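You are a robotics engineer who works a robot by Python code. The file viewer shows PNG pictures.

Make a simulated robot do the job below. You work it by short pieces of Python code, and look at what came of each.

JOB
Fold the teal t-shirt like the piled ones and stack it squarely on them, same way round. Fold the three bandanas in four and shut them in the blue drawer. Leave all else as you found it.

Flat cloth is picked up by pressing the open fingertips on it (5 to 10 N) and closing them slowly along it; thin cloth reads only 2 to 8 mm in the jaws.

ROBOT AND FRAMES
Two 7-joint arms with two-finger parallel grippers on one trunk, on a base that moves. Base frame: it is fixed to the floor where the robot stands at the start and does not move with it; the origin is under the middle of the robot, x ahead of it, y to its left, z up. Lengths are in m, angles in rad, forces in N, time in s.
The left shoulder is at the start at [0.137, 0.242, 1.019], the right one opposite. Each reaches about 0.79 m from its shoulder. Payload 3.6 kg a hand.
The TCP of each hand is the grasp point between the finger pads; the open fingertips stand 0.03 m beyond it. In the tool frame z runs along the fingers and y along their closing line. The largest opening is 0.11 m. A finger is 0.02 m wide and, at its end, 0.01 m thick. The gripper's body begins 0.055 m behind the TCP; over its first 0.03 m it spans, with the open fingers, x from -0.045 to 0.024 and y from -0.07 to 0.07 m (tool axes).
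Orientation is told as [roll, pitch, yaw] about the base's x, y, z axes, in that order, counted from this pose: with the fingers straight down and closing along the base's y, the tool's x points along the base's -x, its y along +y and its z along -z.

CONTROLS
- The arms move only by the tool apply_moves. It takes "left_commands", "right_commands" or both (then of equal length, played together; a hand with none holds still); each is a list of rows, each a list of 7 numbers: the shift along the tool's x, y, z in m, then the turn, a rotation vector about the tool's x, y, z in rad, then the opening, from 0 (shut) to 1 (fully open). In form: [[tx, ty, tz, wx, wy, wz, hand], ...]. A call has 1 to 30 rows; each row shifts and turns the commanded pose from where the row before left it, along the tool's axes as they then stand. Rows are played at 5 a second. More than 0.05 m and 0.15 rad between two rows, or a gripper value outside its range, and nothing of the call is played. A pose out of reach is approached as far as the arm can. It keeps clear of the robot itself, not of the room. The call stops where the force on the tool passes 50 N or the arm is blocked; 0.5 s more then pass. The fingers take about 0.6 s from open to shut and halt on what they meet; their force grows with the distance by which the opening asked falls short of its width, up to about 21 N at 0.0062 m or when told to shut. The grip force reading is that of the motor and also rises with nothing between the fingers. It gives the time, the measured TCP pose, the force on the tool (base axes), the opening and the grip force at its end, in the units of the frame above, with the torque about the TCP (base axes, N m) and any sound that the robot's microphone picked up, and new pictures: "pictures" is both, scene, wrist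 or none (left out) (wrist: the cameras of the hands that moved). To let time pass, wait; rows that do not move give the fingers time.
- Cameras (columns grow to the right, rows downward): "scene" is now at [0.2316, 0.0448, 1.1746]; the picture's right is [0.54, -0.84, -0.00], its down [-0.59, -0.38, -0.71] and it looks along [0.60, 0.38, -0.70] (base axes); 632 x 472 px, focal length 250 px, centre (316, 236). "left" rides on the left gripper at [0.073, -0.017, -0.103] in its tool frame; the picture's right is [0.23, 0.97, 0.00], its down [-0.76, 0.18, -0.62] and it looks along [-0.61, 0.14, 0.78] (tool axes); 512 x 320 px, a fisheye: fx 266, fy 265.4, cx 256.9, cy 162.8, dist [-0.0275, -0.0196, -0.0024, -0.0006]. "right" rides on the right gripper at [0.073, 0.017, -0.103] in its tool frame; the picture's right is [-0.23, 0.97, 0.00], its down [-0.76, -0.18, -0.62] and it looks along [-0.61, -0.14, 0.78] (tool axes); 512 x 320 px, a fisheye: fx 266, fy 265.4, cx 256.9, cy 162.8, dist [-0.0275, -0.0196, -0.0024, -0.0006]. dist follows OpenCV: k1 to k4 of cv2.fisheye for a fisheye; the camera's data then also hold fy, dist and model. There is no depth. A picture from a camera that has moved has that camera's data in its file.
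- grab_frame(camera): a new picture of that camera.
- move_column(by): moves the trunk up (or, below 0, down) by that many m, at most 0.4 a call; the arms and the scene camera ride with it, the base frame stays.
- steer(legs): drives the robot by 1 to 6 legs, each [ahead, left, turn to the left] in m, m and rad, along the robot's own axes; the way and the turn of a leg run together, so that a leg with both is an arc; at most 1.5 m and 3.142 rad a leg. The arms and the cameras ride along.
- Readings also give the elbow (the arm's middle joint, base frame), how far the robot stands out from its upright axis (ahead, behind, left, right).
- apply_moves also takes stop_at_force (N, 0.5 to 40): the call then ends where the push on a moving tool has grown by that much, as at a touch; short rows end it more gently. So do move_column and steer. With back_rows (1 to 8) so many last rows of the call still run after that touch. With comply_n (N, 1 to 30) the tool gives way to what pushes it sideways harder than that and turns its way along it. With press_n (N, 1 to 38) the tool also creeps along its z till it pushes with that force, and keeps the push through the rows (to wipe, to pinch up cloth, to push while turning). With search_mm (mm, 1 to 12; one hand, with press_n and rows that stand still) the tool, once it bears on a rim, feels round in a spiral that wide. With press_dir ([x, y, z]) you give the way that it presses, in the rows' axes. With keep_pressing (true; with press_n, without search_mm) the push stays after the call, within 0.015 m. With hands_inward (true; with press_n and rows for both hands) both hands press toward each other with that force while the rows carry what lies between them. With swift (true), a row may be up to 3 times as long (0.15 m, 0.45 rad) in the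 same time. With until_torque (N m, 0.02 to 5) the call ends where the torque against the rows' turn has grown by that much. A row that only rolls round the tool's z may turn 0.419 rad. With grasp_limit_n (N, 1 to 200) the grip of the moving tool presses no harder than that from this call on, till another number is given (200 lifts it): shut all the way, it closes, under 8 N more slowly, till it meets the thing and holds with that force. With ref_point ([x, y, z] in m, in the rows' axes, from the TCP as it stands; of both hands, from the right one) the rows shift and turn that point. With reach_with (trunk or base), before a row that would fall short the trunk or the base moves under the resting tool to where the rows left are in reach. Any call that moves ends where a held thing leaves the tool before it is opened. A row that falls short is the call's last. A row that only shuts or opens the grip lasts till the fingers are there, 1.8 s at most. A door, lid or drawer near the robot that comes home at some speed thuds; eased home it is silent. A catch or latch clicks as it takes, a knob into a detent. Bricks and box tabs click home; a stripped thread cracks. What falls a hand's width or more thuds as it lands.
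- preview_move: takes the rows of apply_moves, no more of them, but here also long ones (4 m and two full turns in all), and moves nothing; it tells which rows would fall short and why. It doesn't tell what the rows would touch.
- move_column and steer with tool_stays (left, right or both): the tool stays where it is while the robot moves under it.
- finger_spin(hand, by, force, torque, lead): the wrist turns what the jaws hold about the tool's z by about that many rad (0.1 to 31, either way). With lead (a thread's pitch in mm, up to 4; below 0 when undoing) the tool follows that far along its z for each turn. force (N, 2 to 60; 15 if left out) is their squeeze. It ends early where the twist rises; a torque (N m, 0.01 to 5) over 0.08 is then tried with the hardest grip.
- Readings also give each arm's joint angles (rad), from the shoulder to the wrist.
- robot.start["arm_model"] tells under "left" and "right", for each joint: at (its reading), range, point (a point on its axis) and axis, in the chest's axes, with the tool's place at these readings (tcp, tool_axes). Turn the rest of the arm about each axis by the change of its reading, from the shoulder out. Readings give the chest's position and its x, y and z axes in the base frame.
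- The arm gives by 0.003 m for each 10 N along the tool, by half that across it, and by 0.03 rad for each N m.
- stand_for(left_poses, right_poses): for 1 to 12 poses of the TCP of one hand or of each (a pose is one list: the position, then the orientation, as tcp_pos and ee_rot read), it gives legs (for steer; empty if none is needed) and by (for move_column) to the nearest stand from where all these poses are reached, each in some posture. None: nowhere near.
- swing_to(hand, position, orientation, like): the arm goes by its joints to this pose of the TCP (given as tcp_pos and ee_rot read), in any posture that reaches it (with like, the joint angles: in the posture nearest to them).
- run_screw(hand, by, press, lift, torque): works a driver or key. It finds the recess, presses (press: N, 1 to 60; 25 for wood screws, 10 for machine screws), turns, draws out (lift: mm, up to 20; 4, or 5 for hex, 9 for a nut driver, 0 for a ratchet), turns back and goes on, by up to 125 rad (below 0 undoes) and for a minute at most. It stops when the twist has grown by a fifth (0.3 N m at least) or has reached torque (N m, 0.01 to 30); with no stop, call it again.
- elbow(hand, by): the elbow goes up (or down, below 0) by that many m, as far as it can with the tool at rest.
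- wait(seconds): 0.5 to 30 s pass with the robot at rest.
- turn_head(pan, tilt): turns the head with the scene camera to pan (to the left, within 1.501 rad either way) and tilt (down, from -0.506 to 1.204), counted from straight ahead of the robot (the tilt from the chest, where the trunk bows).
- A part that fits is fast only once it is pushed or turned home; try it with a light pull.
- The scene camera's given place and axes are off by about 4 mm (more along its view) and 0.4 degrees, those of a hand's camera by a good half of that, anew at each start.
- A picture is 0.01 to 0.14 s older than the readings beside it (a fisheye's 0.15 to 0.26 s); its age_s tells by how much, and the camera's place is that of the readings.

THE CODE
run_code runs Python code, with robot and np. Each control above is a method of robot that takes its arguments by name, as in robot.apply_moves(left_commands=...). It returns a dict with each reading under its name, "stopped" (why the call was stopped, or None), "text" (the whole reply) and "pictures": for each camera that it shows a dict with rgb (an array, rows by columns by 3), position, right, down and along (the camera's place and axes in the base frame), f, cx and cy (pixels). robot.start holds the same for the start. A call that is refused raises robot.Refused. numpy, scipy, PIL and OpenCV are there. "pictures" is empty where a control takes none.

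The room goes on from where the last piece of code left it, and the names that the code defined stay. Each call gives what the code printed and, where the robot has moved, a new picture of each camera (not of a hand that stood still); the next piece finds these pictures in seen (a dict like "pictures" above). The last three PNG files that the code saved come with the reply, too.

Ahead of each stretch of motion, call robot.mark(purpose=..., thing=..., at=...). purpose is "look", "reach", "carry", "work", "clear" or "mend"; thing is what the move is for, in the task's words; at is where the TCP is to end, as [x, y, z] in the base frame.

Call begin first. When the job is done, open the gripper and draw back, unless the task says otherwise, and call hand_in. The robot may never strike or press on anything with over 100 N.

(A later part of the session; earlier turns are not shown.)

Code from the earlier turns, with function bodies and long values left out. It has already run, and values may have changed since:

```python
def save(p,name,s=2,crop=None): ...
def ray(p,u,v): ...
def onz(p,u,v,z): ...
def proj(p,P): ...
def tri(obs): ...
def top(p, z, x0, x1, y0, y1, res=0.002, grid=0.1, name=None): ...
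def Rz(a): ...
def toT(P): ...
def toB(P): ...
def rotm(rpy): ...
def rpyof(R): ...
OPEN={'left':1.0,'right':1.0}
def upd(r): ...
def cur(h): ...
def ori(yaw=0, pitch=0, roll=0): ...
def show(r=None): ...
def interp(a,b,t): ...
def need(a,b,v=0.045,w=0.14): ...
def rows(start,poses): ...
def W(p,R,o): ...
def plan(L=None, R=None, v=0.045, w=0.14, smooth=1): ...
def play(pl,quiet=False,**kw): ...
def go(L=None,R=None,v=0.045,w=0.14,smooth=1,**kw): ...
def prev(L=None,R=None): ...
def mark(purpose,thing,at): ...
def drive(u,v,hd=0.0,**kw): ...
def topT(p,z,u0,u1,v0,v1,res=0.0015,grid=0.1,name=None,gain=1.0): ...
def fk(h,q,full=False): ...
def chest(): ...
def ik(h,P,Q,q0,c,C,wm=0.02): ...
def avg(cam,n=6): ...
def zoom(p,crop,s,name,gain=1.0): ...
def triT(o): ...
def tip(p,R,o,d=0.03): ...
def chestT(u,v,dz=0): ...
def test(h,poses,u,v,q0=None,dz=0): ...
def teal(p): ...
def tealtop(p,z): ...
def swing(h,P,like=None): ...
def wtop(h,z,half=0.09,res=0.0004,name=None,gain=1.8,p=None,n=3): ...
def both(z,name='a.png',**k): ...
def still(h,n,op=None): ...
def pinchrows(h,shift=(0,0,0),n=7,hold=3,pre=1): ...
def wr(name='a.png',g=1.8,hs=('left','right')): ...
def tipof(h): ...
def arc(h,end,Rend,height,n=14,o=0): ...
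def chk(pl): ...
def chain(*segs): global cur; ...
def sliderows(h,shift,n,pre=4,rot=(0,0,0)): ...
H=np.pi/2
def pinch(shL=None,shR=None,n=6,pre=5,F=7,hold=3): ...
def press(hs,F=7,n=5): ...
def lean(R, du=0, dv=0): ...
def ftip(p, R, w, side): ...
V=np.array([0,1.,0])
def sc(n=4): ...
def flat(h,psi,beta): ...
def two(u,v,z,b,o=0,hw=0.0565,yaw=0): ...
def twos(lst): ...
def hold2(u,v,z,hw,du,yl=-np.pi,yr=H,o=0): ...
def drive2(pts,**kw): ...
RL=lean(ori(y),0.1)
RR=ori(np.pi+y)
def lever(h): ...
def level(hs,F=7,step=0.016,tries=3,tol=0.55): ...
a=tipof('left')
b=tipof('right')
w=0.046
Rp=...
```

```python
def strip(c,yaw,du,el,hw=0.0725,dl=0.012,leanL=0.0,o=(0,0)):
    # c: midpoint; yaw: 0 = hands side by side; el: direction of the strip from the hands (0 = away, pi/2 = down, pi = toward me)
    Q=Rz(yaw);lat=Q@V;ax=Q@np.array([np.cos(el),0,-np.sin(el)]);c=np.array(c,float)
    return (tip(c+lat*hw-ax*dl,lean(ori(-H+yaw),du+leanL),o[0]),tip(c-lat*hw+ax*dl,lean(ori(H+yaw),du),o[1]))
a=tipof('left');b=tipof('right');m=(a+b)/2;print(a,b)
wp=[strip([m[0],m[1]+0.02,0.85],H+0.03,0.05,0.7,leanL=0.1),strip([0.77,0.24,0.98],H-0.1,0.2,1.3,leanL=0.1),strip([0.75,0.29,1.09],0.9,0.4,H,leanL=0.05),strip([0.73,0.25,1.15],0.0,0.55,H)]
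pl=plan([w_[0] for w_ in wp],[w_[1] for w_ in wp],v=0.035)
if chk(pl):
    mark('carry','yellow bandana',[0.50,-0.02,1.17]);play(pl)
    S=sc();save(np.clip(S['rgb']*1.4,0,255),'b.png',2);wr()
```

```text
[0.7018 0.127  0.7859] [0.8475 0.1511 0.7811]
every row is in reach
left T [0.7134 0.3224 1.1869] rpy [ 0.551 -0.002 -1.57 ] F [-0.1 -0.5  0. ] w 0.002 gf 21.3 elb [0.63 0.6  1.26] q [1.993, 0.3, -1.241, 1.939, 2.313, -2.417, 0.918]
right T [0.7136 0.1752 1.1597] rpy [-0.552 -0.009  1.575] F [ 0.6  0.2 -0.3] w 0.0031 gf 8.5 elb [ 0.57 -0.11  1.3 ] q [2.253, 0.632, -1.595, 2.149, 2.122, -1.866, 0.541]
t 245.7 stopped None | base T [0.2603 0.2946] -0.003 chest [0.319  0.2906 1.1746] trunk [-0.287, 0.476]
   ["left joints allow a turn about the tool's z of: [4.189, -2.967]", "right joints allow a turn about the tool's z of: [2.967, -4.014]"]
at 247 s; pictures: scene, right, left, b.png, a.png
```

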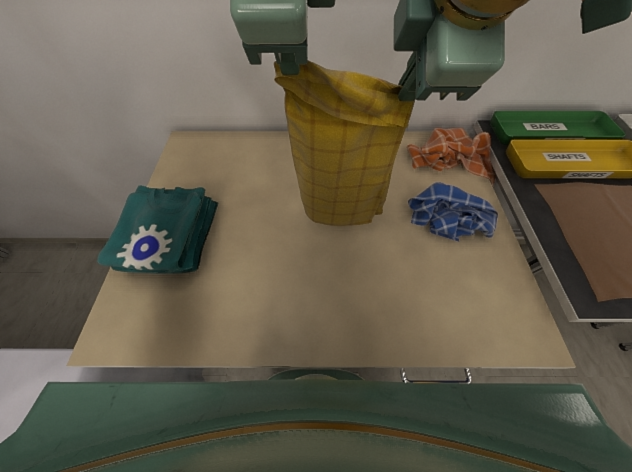

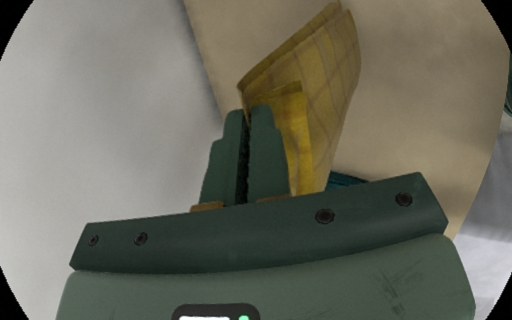

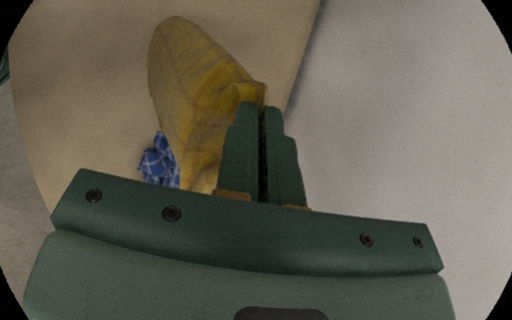

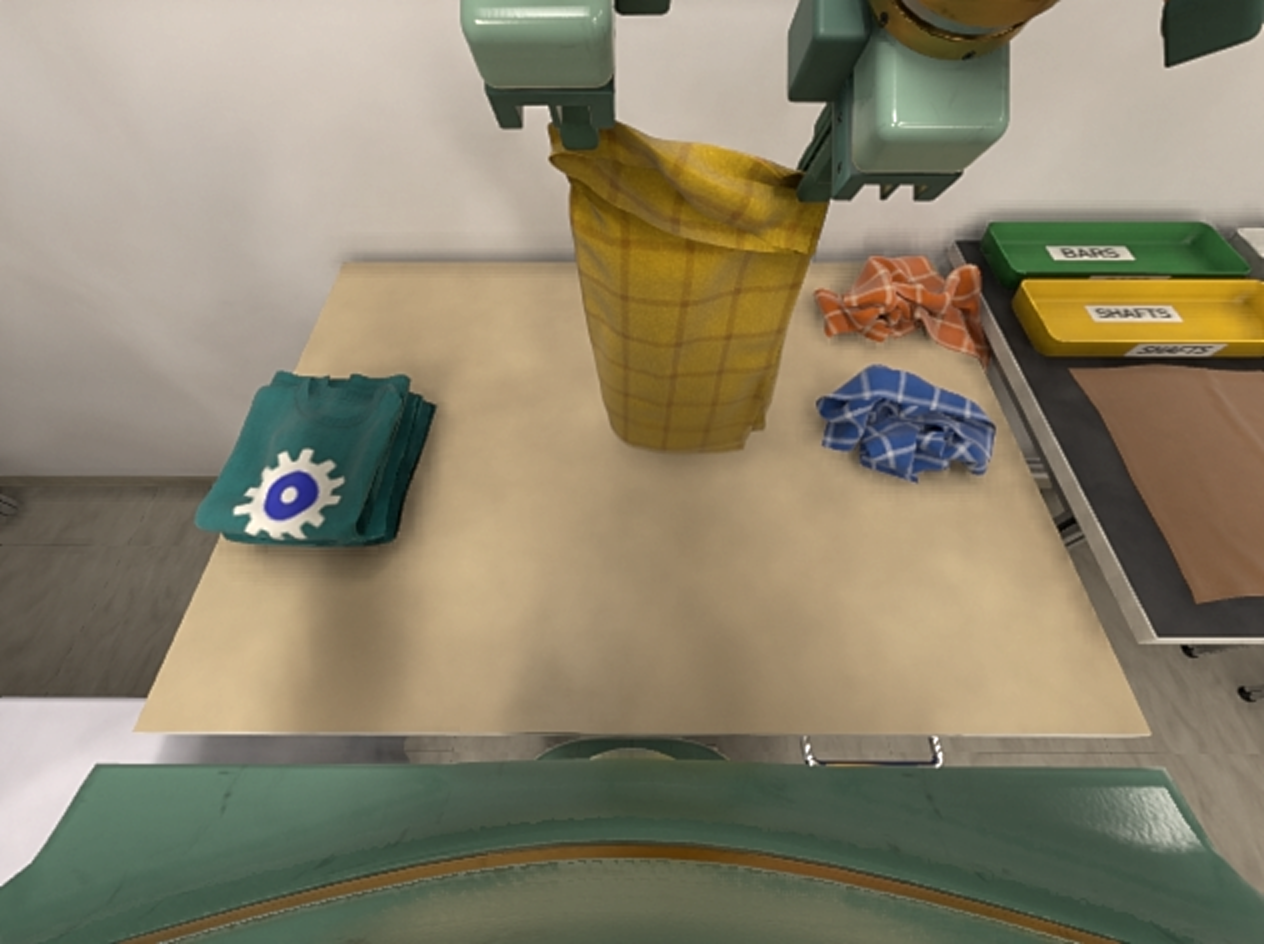

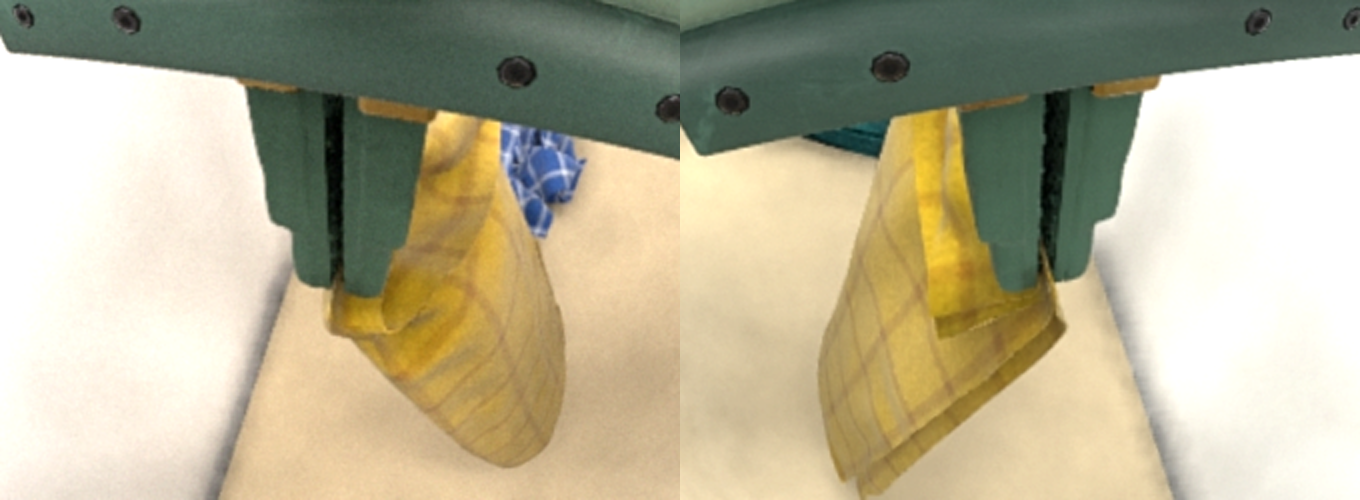

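```python
drive(0.06,0.0)
vc=-0.078
wp=[strip([0.475,vc,1.135],0,0.4,H),strip([0.485,vc,1.10],0,0.35,H),strip([0.59,vc,1.005],0,0.1,H+0.2),strip([0.695,vc,0.915],0,0.0,H+0.3)]
pl=plan([w_[0] for w_ in wp],[w_[1] for w_ in wp],v=0.026)
if chk(pl):
    mark('work','yellow bandana',wp[-1][0][0]);play(pl)
    S=sc();topT(S,0.783,0.38,0.85,-0.3,0.15,0.0005,0.05,'b.png',1.5);wr()
```

```text
left T [0.5149 0.0315 1.1871] rpy [ 0.552 -0.004 -1.565] F [-0.3 -0.4 -0.2] w 0.002 gf 21.3 elb [0.43 0.31 1.26] q [1.995, 0.3, -1.241, 1.937, 2.313, -2.417, 0.918]
right T [ 0.5158 -0.1152  1.1599] rpy [-0.548 -0.006  1.577] F [ 0.3  0.4 -0.3] w 0.0031 gf 8.1 elb [ 0.37 -0.4   1.31] q [2.255, 0.627, -1.597, 2.143, 2.126, -1.868, 0.539]
t 250.1 stopped None | base T [0.0617 0.0003] 0.004 chest [ 0.1205 -0.002   1.1745] trunk [-0.288, 0.475]
left hand would fall short: row 17 (row 17: the arm is stretched; short by 0.009 m and 0.0 rad; the last pose is in reach with the trunk moved by -0.05 m; with reach_with the robot looks for a place from which the rows are in reach)
at 251 s; pictures: scene, right, left
```

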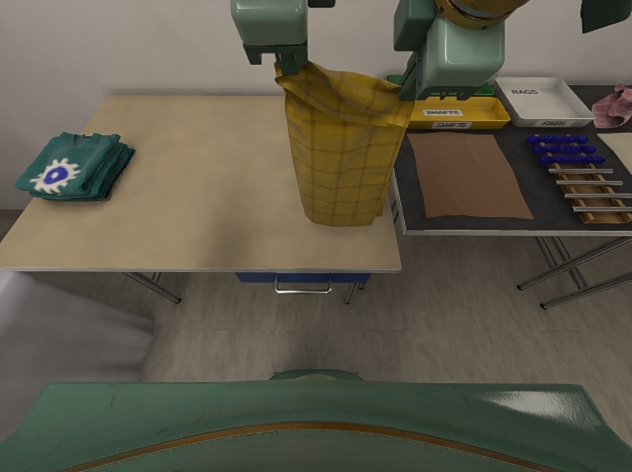

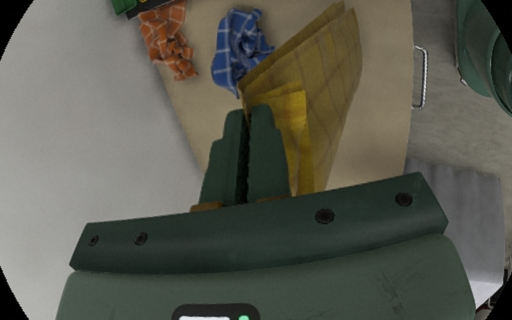

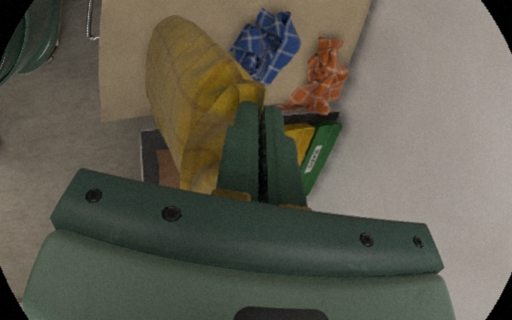

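```python
wp=[strip([0.47,vc,1.135],0,0.4,H),strip([0.478,vc,1.10],0,0.35,H),strip([0.585,vc,1.005],0,0.2,H+0.1),strip([0.69,vc,0.915],0,0.12,H+0.2)]
pl=plan([w_[0] for w_ in wp],[w_[1] for w_ in wp],v=0.026)
if chk(pl):
    mark('work','yellow bandana',wp[-1][0][0]);play(pl)
    S=sc();topT(S,0.783,0.38,0.85,-0.3,0.15,0.0005,0.05,'b.png',1.5);wr()
```

```text
every row is in reach
left T [ 0.689  -0.006   0.9565] rpy [ 0.121  0.    -1.57 ] F [-0.  -0.2  0.1] w 0.002 gf 20.9 elb [0.44 0.17 1.11] q [1.484, -0.143, -1.03, 0.724, 1.569, -2.03, -0.157]
right T [ 0.6835 -0.151   0.9334] rpy [-0.117 -0.     1.571] F [ 0.   0.1 -0.1] w 0.0031 gf 8.4 elb [ 0.44 -0.33  1.15] q [1.656, 0.387, -1.613, 1.176, 1.958, -1.677, -0.26]
t 254.8 stopped None | base T [0.0617 0.0003] 0.003 chest [ 0.1198 -0.0025  1.1751] trunk [-0.288, 0.475]
   ["left joints allow a turn about the tool's z of: [2.793, -3.142]", "right joints allow a turn about the tool's z of: [3.665, -2.793]"]
at 255 s; pictures: scene, right, left, b.png, a.png
```

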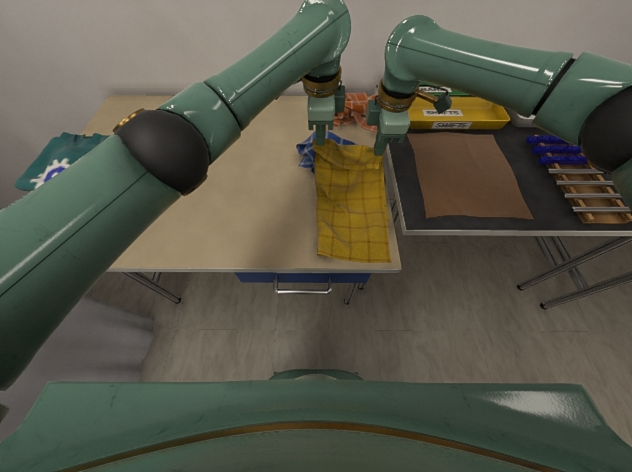

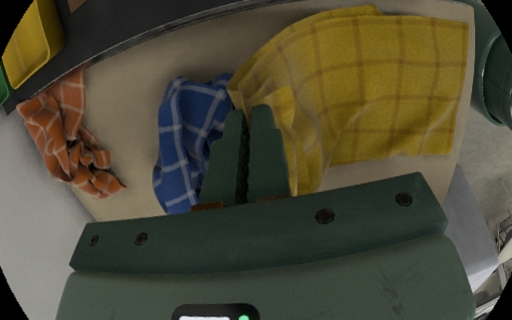

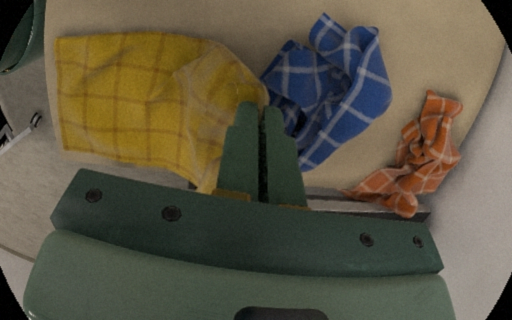

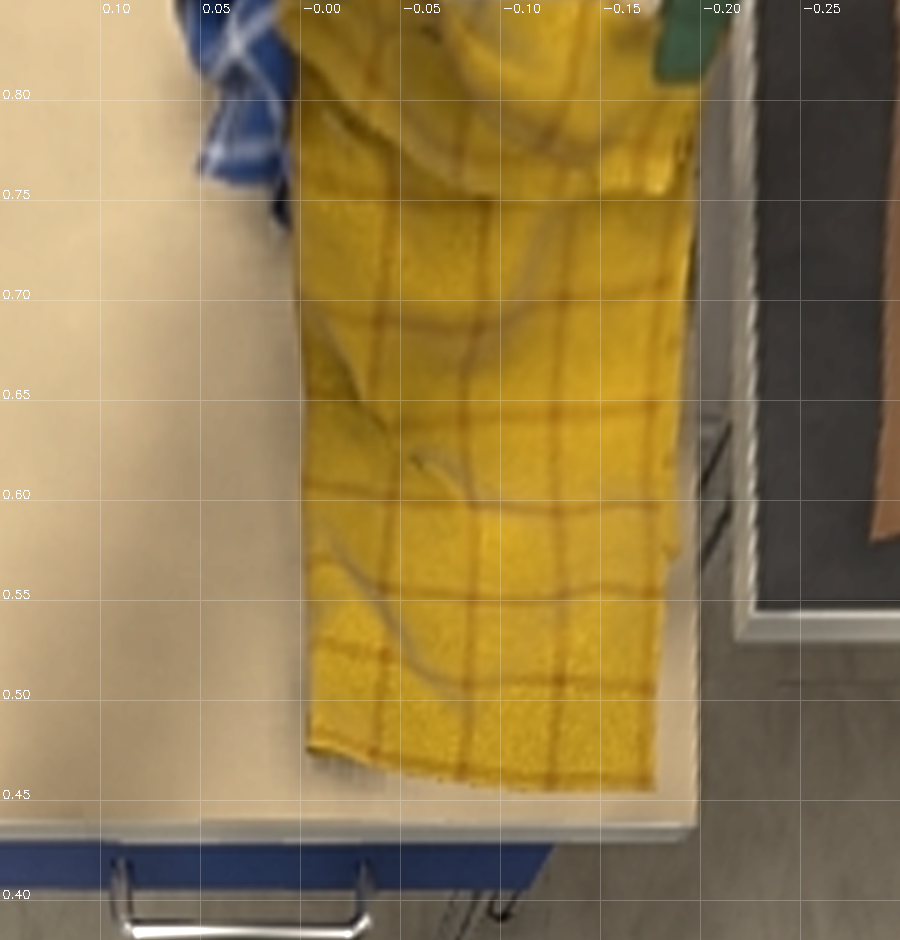

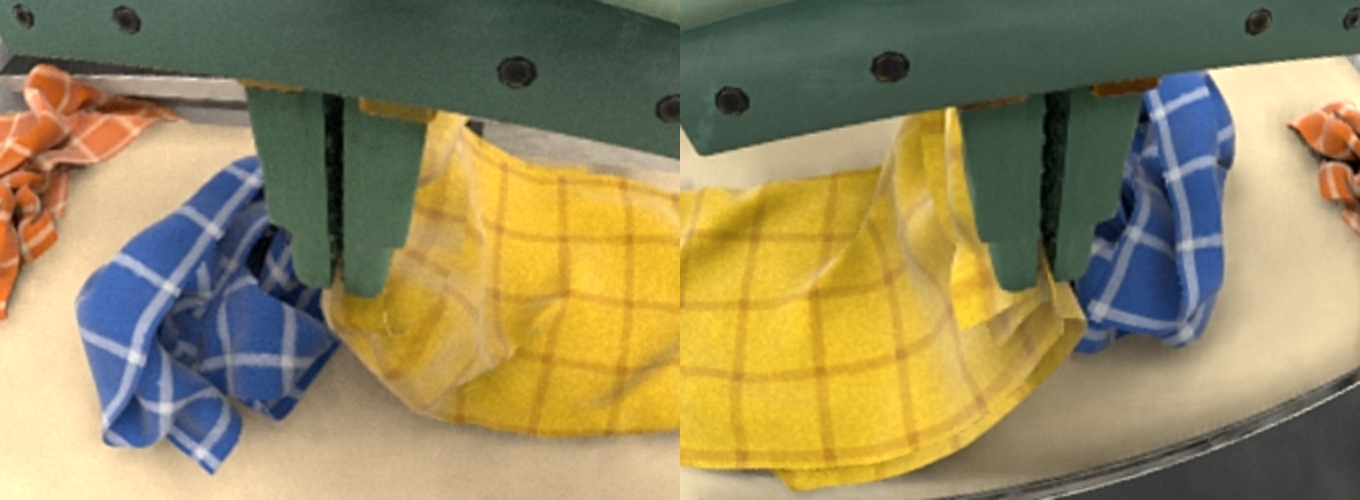

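```python
Rw=avg('right',6);save(np.clip(np.rot90(Rw['rgb'][0:190,230:500],2)*1.7,0,255),'a.png',4.5);Lw=avg('left',6);save(np.clip(np.rot90(Lw['rgb'][10:210,30:280],2)*1.7,0,255),'b.png',4.5)
```

```text
at 255 s; pictures: a.png, b.png
```

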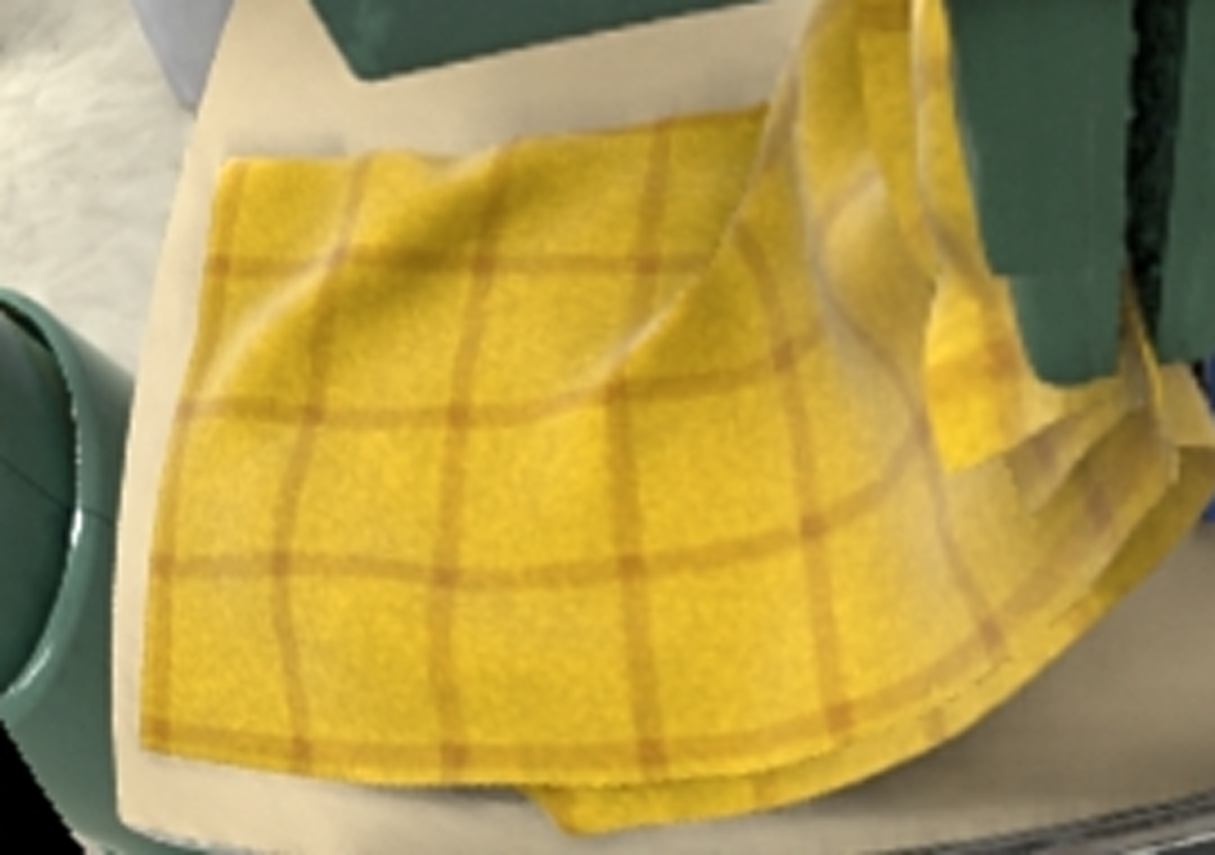

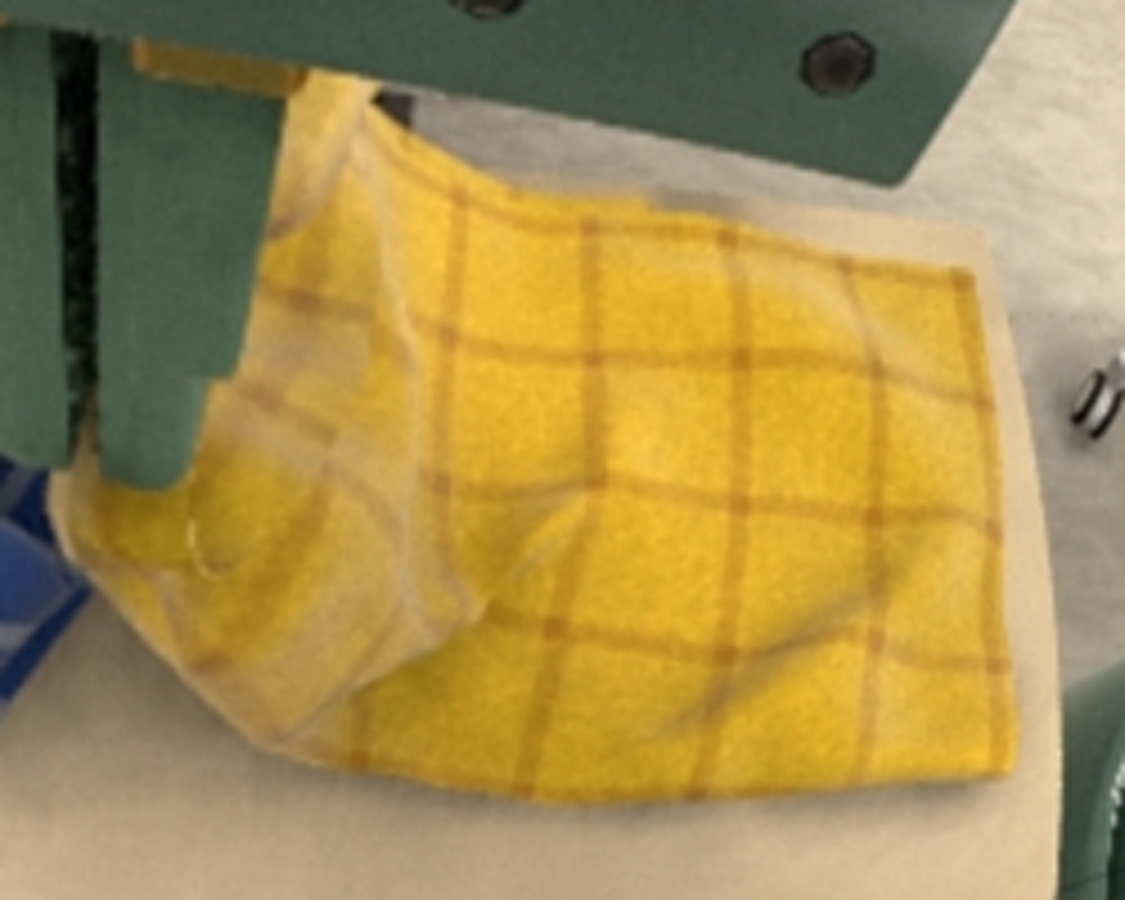

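```python
vc=-0.07
for du in(0.3,0.15,0.0):
    w1=[strip([0.57,vc,1.05],0,0.25,H),strip([0.47,vc,1.145],0,du,H),strip([0.418,vc,1.14],0,du,H),strip([0.412,vc,1.065],0,du*0.5,H)]
    pl=plan([w_[0] for w_ in w1],[w_[1] for w_ in w1],v=0.03)
    if chk(pl):
        mark('mend','yellow bandana',w1[-1][0][0]);play(pl);upd(robot.wait(seconds=0.6))
        S=sc();save(np.clip(S['rgb']*1.4,0,255),'b.png',2);wr();break
```

```text
every row is in reach
left T [0.4074 0.0022 1.1068] rpy [ 0.149  0.    -1.574] F [ 0.4 -0.4  0.1] w 0.002 gf 21.0 elb [0.44 0.28 1.24] q [1.92, 0.216, -1.312, 2.063, 2.536, -2.236, 1.094]
right T [ 0.4073 -0.1427  1.0815] rpy [-0.155  0.004  1.571] F [ 0.3  0.1 -0.1] w 0.0031 gf 8.7 elb [ 0.36 -0.43  1.29] q [2.215, 0.733, -1.669, 2.388, 2.386, -1.789, 0.616]
t 258.5 stopped None | base T [0.0617 0.0003] 0.003 chest [ 0.1201 -0.0025  1.1748] trunk [-0.288, 0.475]
   ["left joints allow a turn about the tool's z of: [4.538, -2.967]", "right joints allow a turn about the tool's z of: [2.967, -4.363]"]
at 260 s; pictures: scene, right, left, b.png, a.png
```

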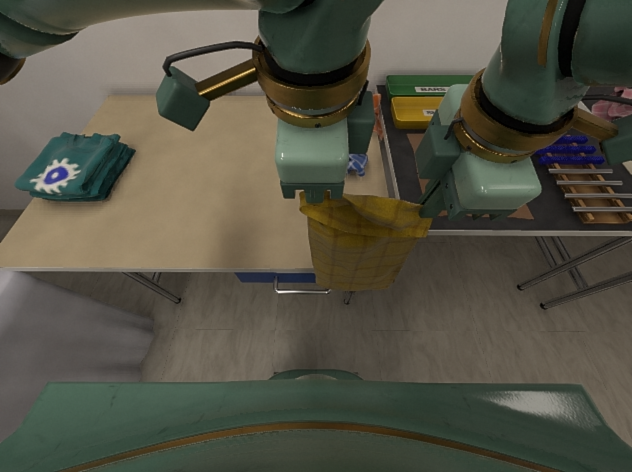

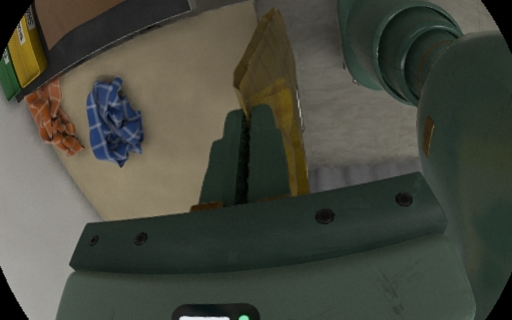

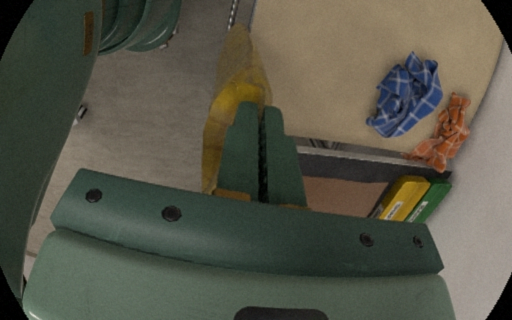

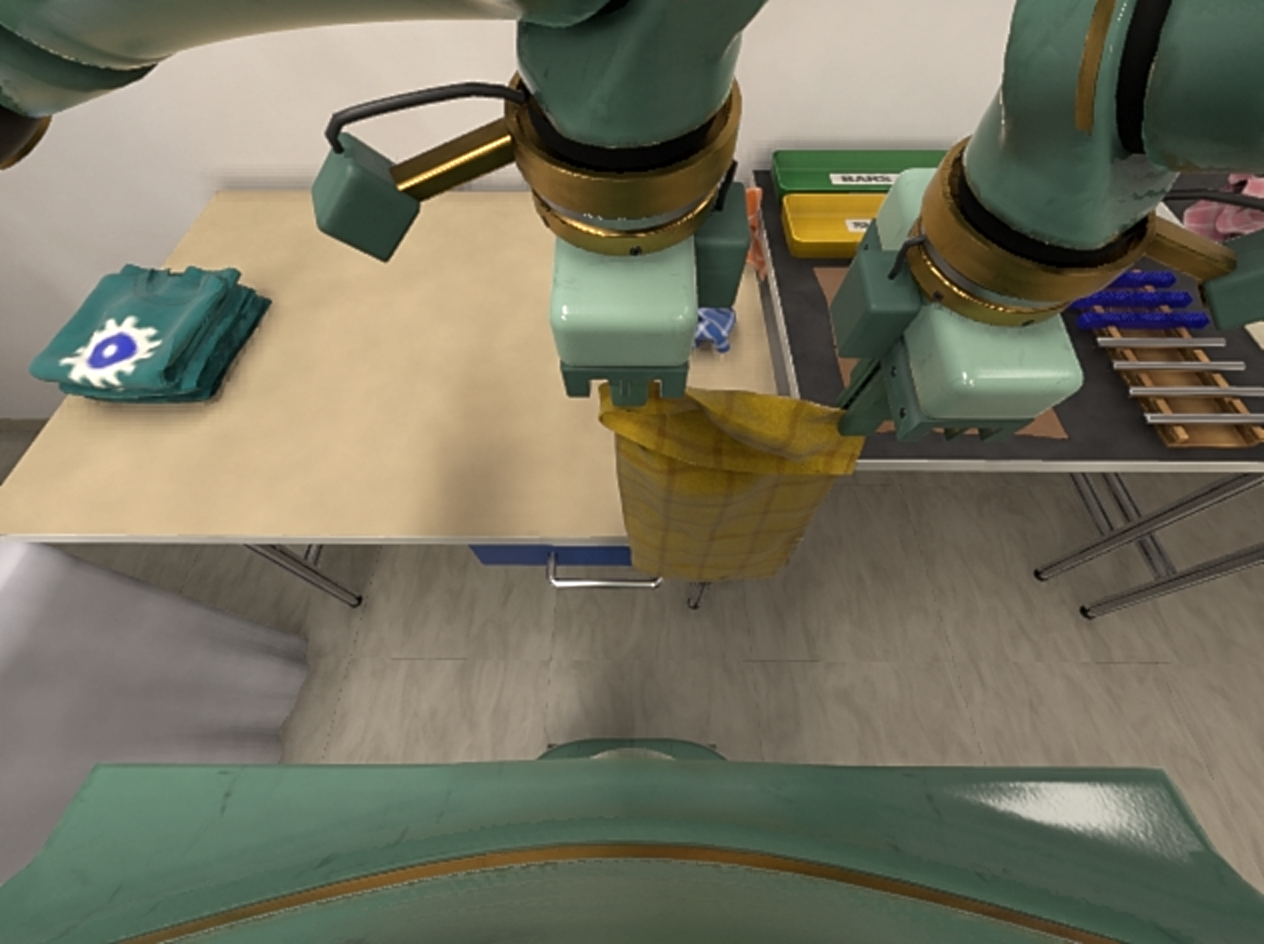

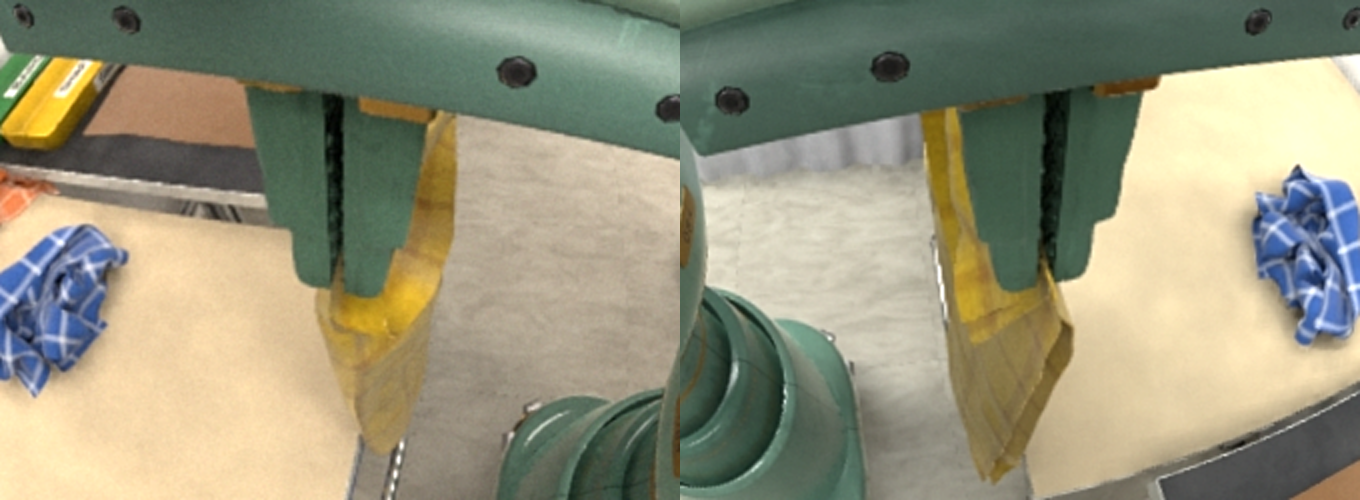

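```python
wp=[strip([0.52,vc,1.005],0,0.12,H),strip([0.62,vc,0.935],0,0.12,H+0.15),strip([0.695,vc,0.912],0,0.16,H+0.2)]
pl=plan([w_[0] for w_ in wp],[w_[1] for w_ in wp],v=0.022)
if chk(pl):
    mark('work','yellow bandana',wp[-1][0][0]);play(pl)
    S=sc();topT(S,0.783,0.38,0.85,-0.3,0.15,0.0005,0.05,'b.png',1.5)
    Rw=avg('right',4);save(np.clip(np.rot90(Rw['rgb'][0:190,230:500],2)*1.7,0,255),'a.png',4)
```

```text
every row is in reach
left T [0.6928 0.0037 0.9528] rpy [ 0.159  0.002 -1.572] F [-0.1 -0.4 -0.3] w 0.002 gf 20.7 elb [0.44 0.18 1.1 ] q [1.456, -0.098, -1.026, 0.812, 1.531, -2.025, -0.143]
right T [ 0.6881 -0.1428  0.9292] rpy [-0.157 -0.002  1.568] F [0.  0.1 0. ] w 0.0031 gf 9.4 elb [ 0.44 -0.33  1.15] q [1.651, 0.377, -1.613, 1.185, 1.902, -1.635, -0.246]
t 263.7 stopped None | base T [0.0617 0.0003] 0.003 chest [ 0.1205 -0.0023  1.1743] trunk [-0.288, 0.475]
   ["left joints allow a turn about the tool's z of: [2.793, -3.142]", "right joints allow a turn about the tool's z of: [3.665, -2.793]"]
at 264 s; pictures: scene, right, left, b.png, a.png
```

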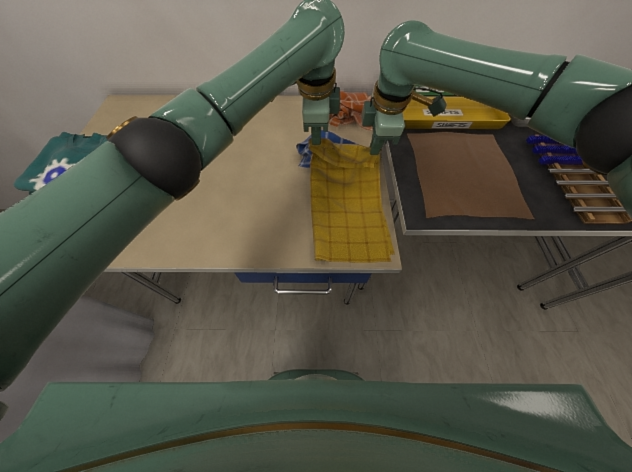

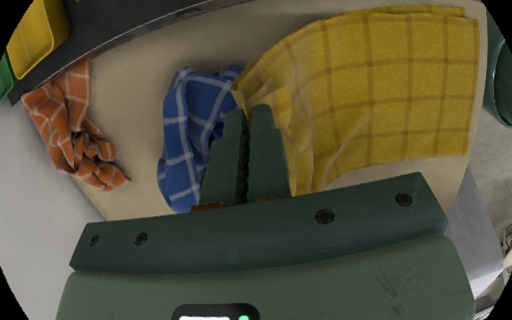

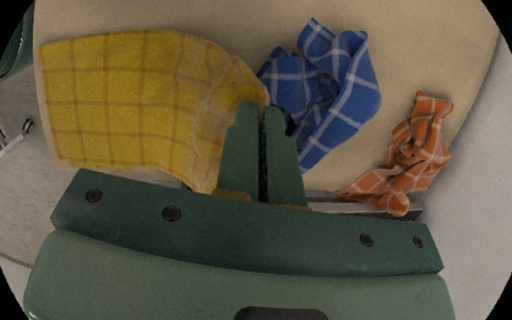

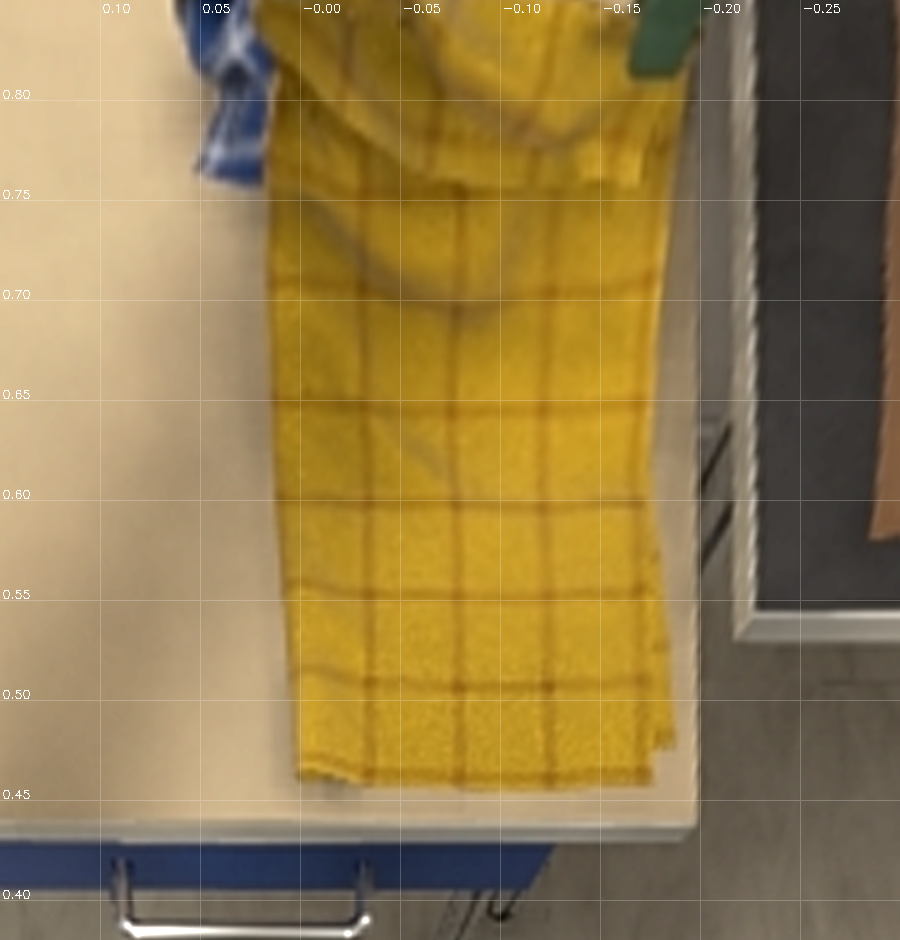

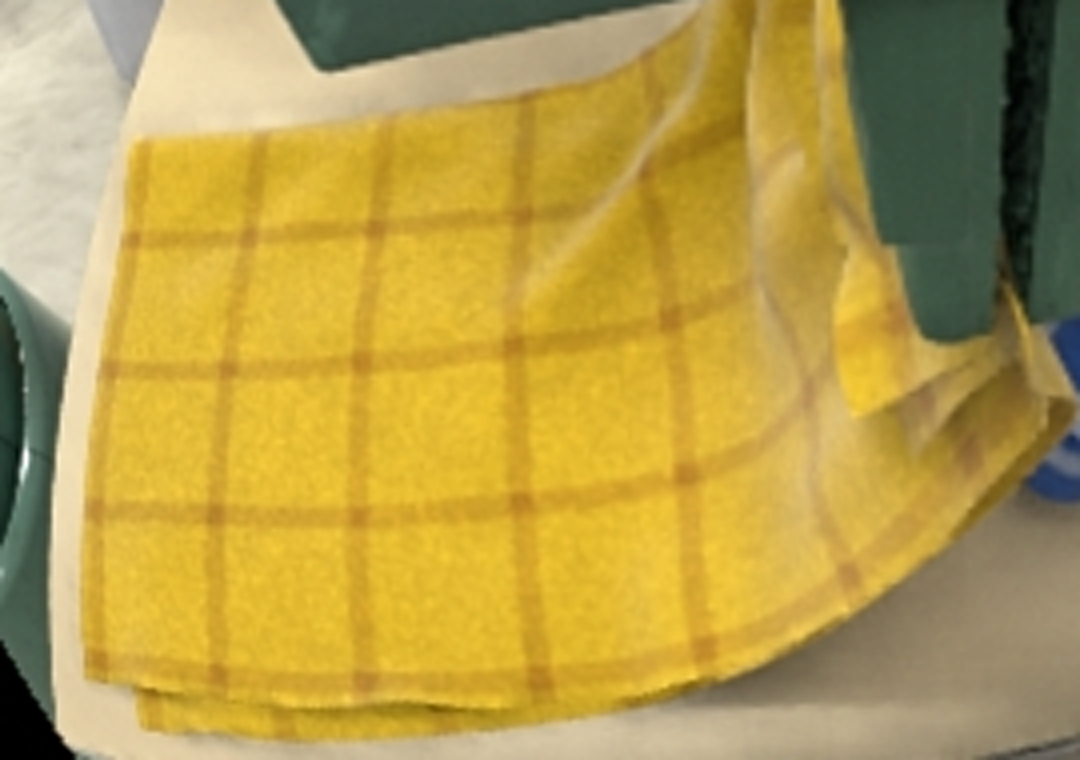

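```python
vc=-0.085
wp=[strip([0.63,-0.075,0.925],0,-0.05,H-0.2),strip([0.56,-0.08,0.882],0,-0.3,0.8),strip([0.518,vc,0.825],0,-0.4,0.3),strip([0.508,vc,0.797],0,-0.35,0.1),strip([0.512,vc,0.789],0,-0.1,0.0)]
pl=plan([w_[0] for w_ in wp],[w_[1] for w_ in wp],v=0.02)
if chk(pl):
    mark('work','yellow bandana',wp[-1][0][0]);play(pl)
    S=sc();topT(S,0.785,0.38,0.75,-0.3,0.15,0.0005,0.05,'b.png',1.5);wr()
```

```text
every row is in reach
left T [ 0.5031 -0.0136  0.8192] rpy [-0.102 -0.002 -1.563] F [0.  0.  1.1] w 0.002 gf 21.0 elb [0.39 0.24 0.98] q [1.028, 0.089, -1.168, 1.459, 1.717, -2.232, 0.405]
right T [ 0.5265 -0.1569  0.8189] rpy [ 0.096 -0.003  1.571] F [0.1 0.1 0.1] w 0.0032 gf 8.2 elb [ 0.4  -0.39  1.1 ] q [1.47, 0.595, -1.74, 1.677, 1.873, -1.58, 0.012]
t 267.6 stopped None | base T [0.0617 0.0003] 0.004 chest [ 0.1205 -0.0025  1.1748] trunk [-0.288, 0.475]
   ["left joints allow a turn about the tool's z of: [3.316, -2.618]", "right joints allow a turn about the tool's z of: [3.316, -3.142]"]
at 268 s; pictures: scene, right, left, b.png, a.png
```

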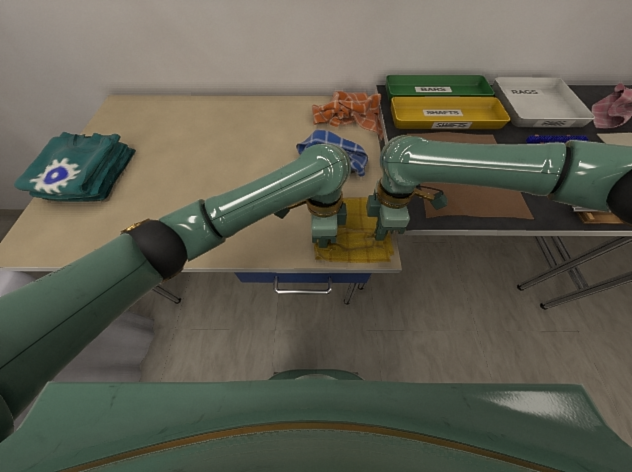

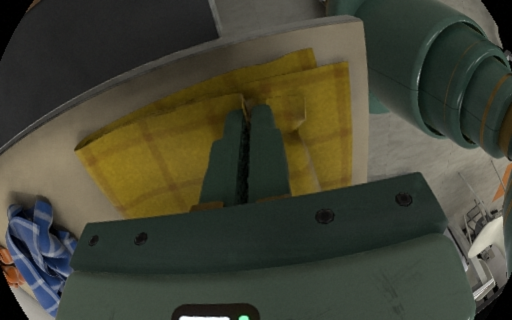

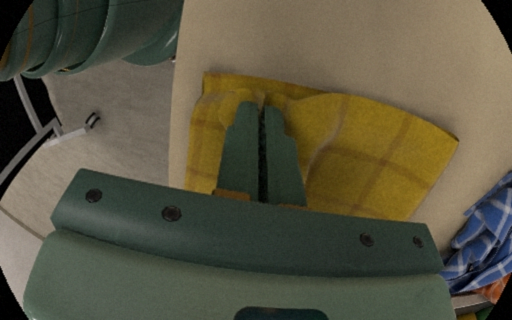

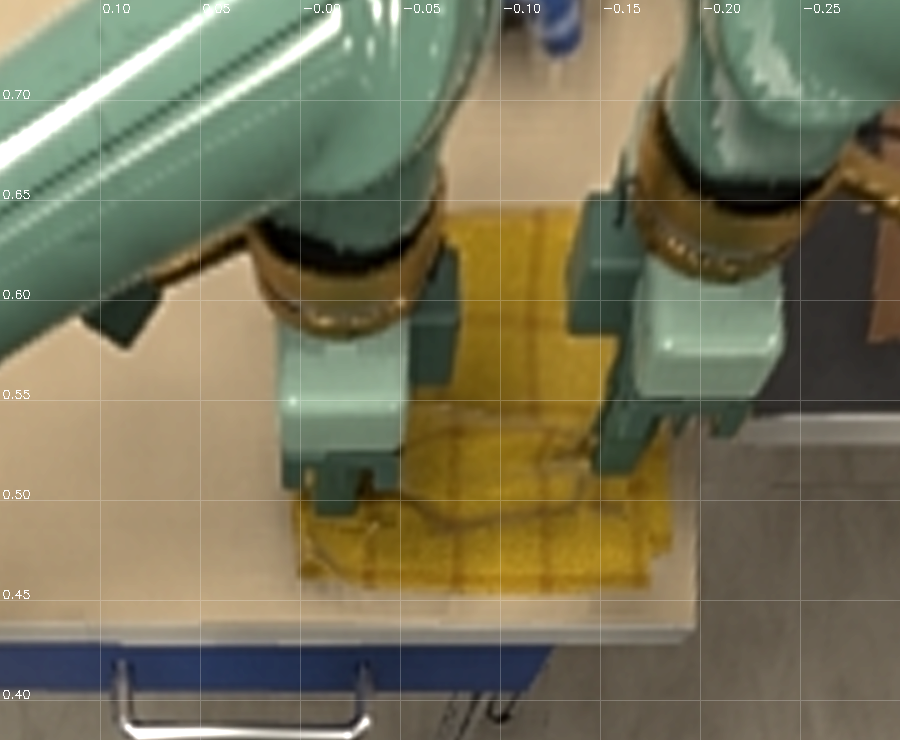

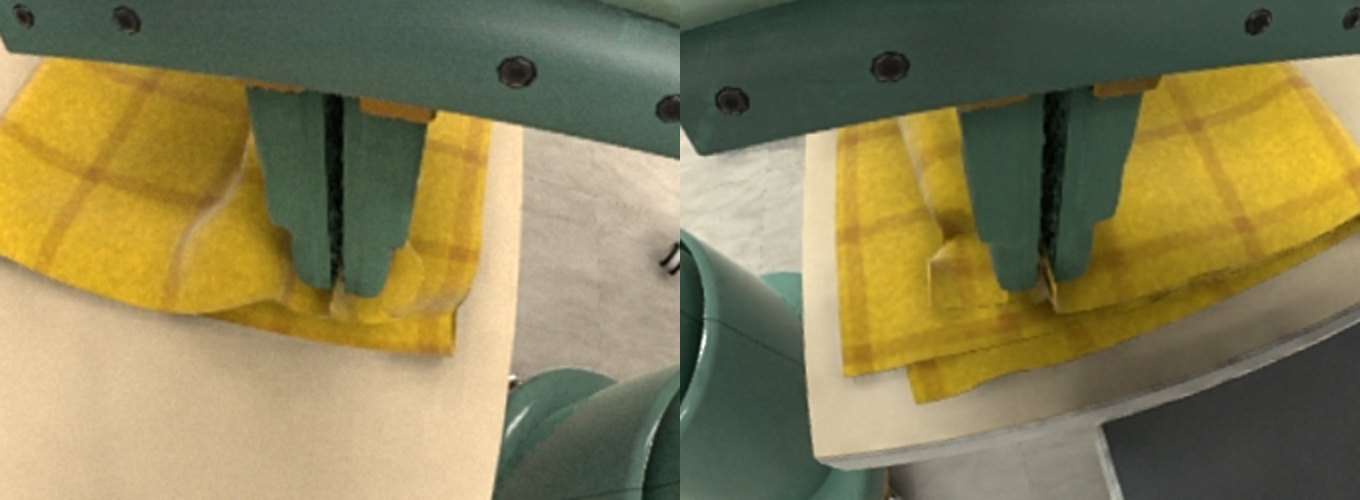

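```python
def spreadrows(h,wid,shift,n=7,pre=2):
    P,R,o=cur(h);d=R.T@np.array(shift,float)/n
    return [[0,0,0,0,0,0,0]]*pre+[[float(d[0]),float(d[1]),float(d[2]),0,0,0,wid/0.11*(i+1)/n] for i in range(n)]+[[0,0,0,0,0,0,wid/0.11]]
a=tipof('left');b=tipof('right')
go([tip([a[0],a[1],0.7855],ori(-H),0)],[tip([b[0],b[1]-0.003,0.785],ori(H),0)],v=0.01,quiet=True)
mark('clear','yellow bandana',[0.49,-0.013,0.88])
upd(robot.apply_moves(left_commands=spreadrows('left',0.028,(-0.012,0,0)),right_commands=spreadrows('right',0.046,(-0.021,0,0)),press_n=3));OPEN.update(left=0.028/0.11,right=0.046/0.11);show()
a=tipof('left');b=tipof('right')
Lq=[tip(a+[0,0,0.04],ori(-H),0.26),tip([0.55,0.17,0.89],ori(-1.2),0.26)];Rq=[tip(b+[0,0,0.04],ori(H),0.42),tip([0.60,-0.24,0.91],ori(1.0),0.3)]
go(Lq,Rq)
S=sc();topT(S,0.785,0.38,0.75,-0.3,0.15,0.0005,0.05,'b.png',1.5);wr()
```

```text
left T [ 0.4877 -0.0135  0.8115] rpy [ 0.003 -0.002 -1.574] F [0.8 0.1 2.8] w 0.0282 gf 0.0 elb [0.37 0.25 0.96] q [0.965, 0.119, -1.19, 1.588, 1.581, -2.218, 0.445]
right T [ 0.5031 -0.16    0.8127] rpy [-0.001 -0.001  1.573] F [1.  0.3 3.2] w 0.0465 gf 0.4 elb [ 0.39 -0.41  1.09] q [1.445, 0.66, -1.765, 1.847, 1.688, -1.527, 0.131]
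t 270.7 stopped None | base T [0.0617 0.0003] 0.003 chest [ 0.1198 -0.0025  1.175 ] trunk [-0.288, 0.475]
   ["left joints allow a turn about the tool's z of: [3.316, -2.443]", "right joints allow a turn about the tool's z of: [2.793, -3.142]"]
left T [0.5501 0.1702 0.9198] rpy [ 0.002 -0.004 -1.204] F [ 0.1 -0.1  0. ] w 0.0283 gf 0.1 elb [0.38 0.39 1.04] q [1.183, 0.599, -1.038, 1.794, 2.03, -2.334, 0.677]
right T [ 0.6004 -0.24    0.9391] rpy [0.007 0.002 0.999] F [-0.1  0.4 -0.2] w 0.0345 gf 0.0 elb [ 0.39 -0.43  1.17] q [1.737, 0.745, -1.714, 1.585, 2.108, -1.723, 0.368]
t 272.5 stopped None | base T [0.0617 0.0003] 0.003 chest [ 0.1204 -0.0023  1.1746] trunk [-0.288, 0.475]
   ["left joints allow a turn about the tool's z of: [3.84, -2.443]", "right joints allow a turn about the tool's z of: [2.967, -3.84]"]
at 273 s; pictures: scene, right, left, b.png, a.png
```

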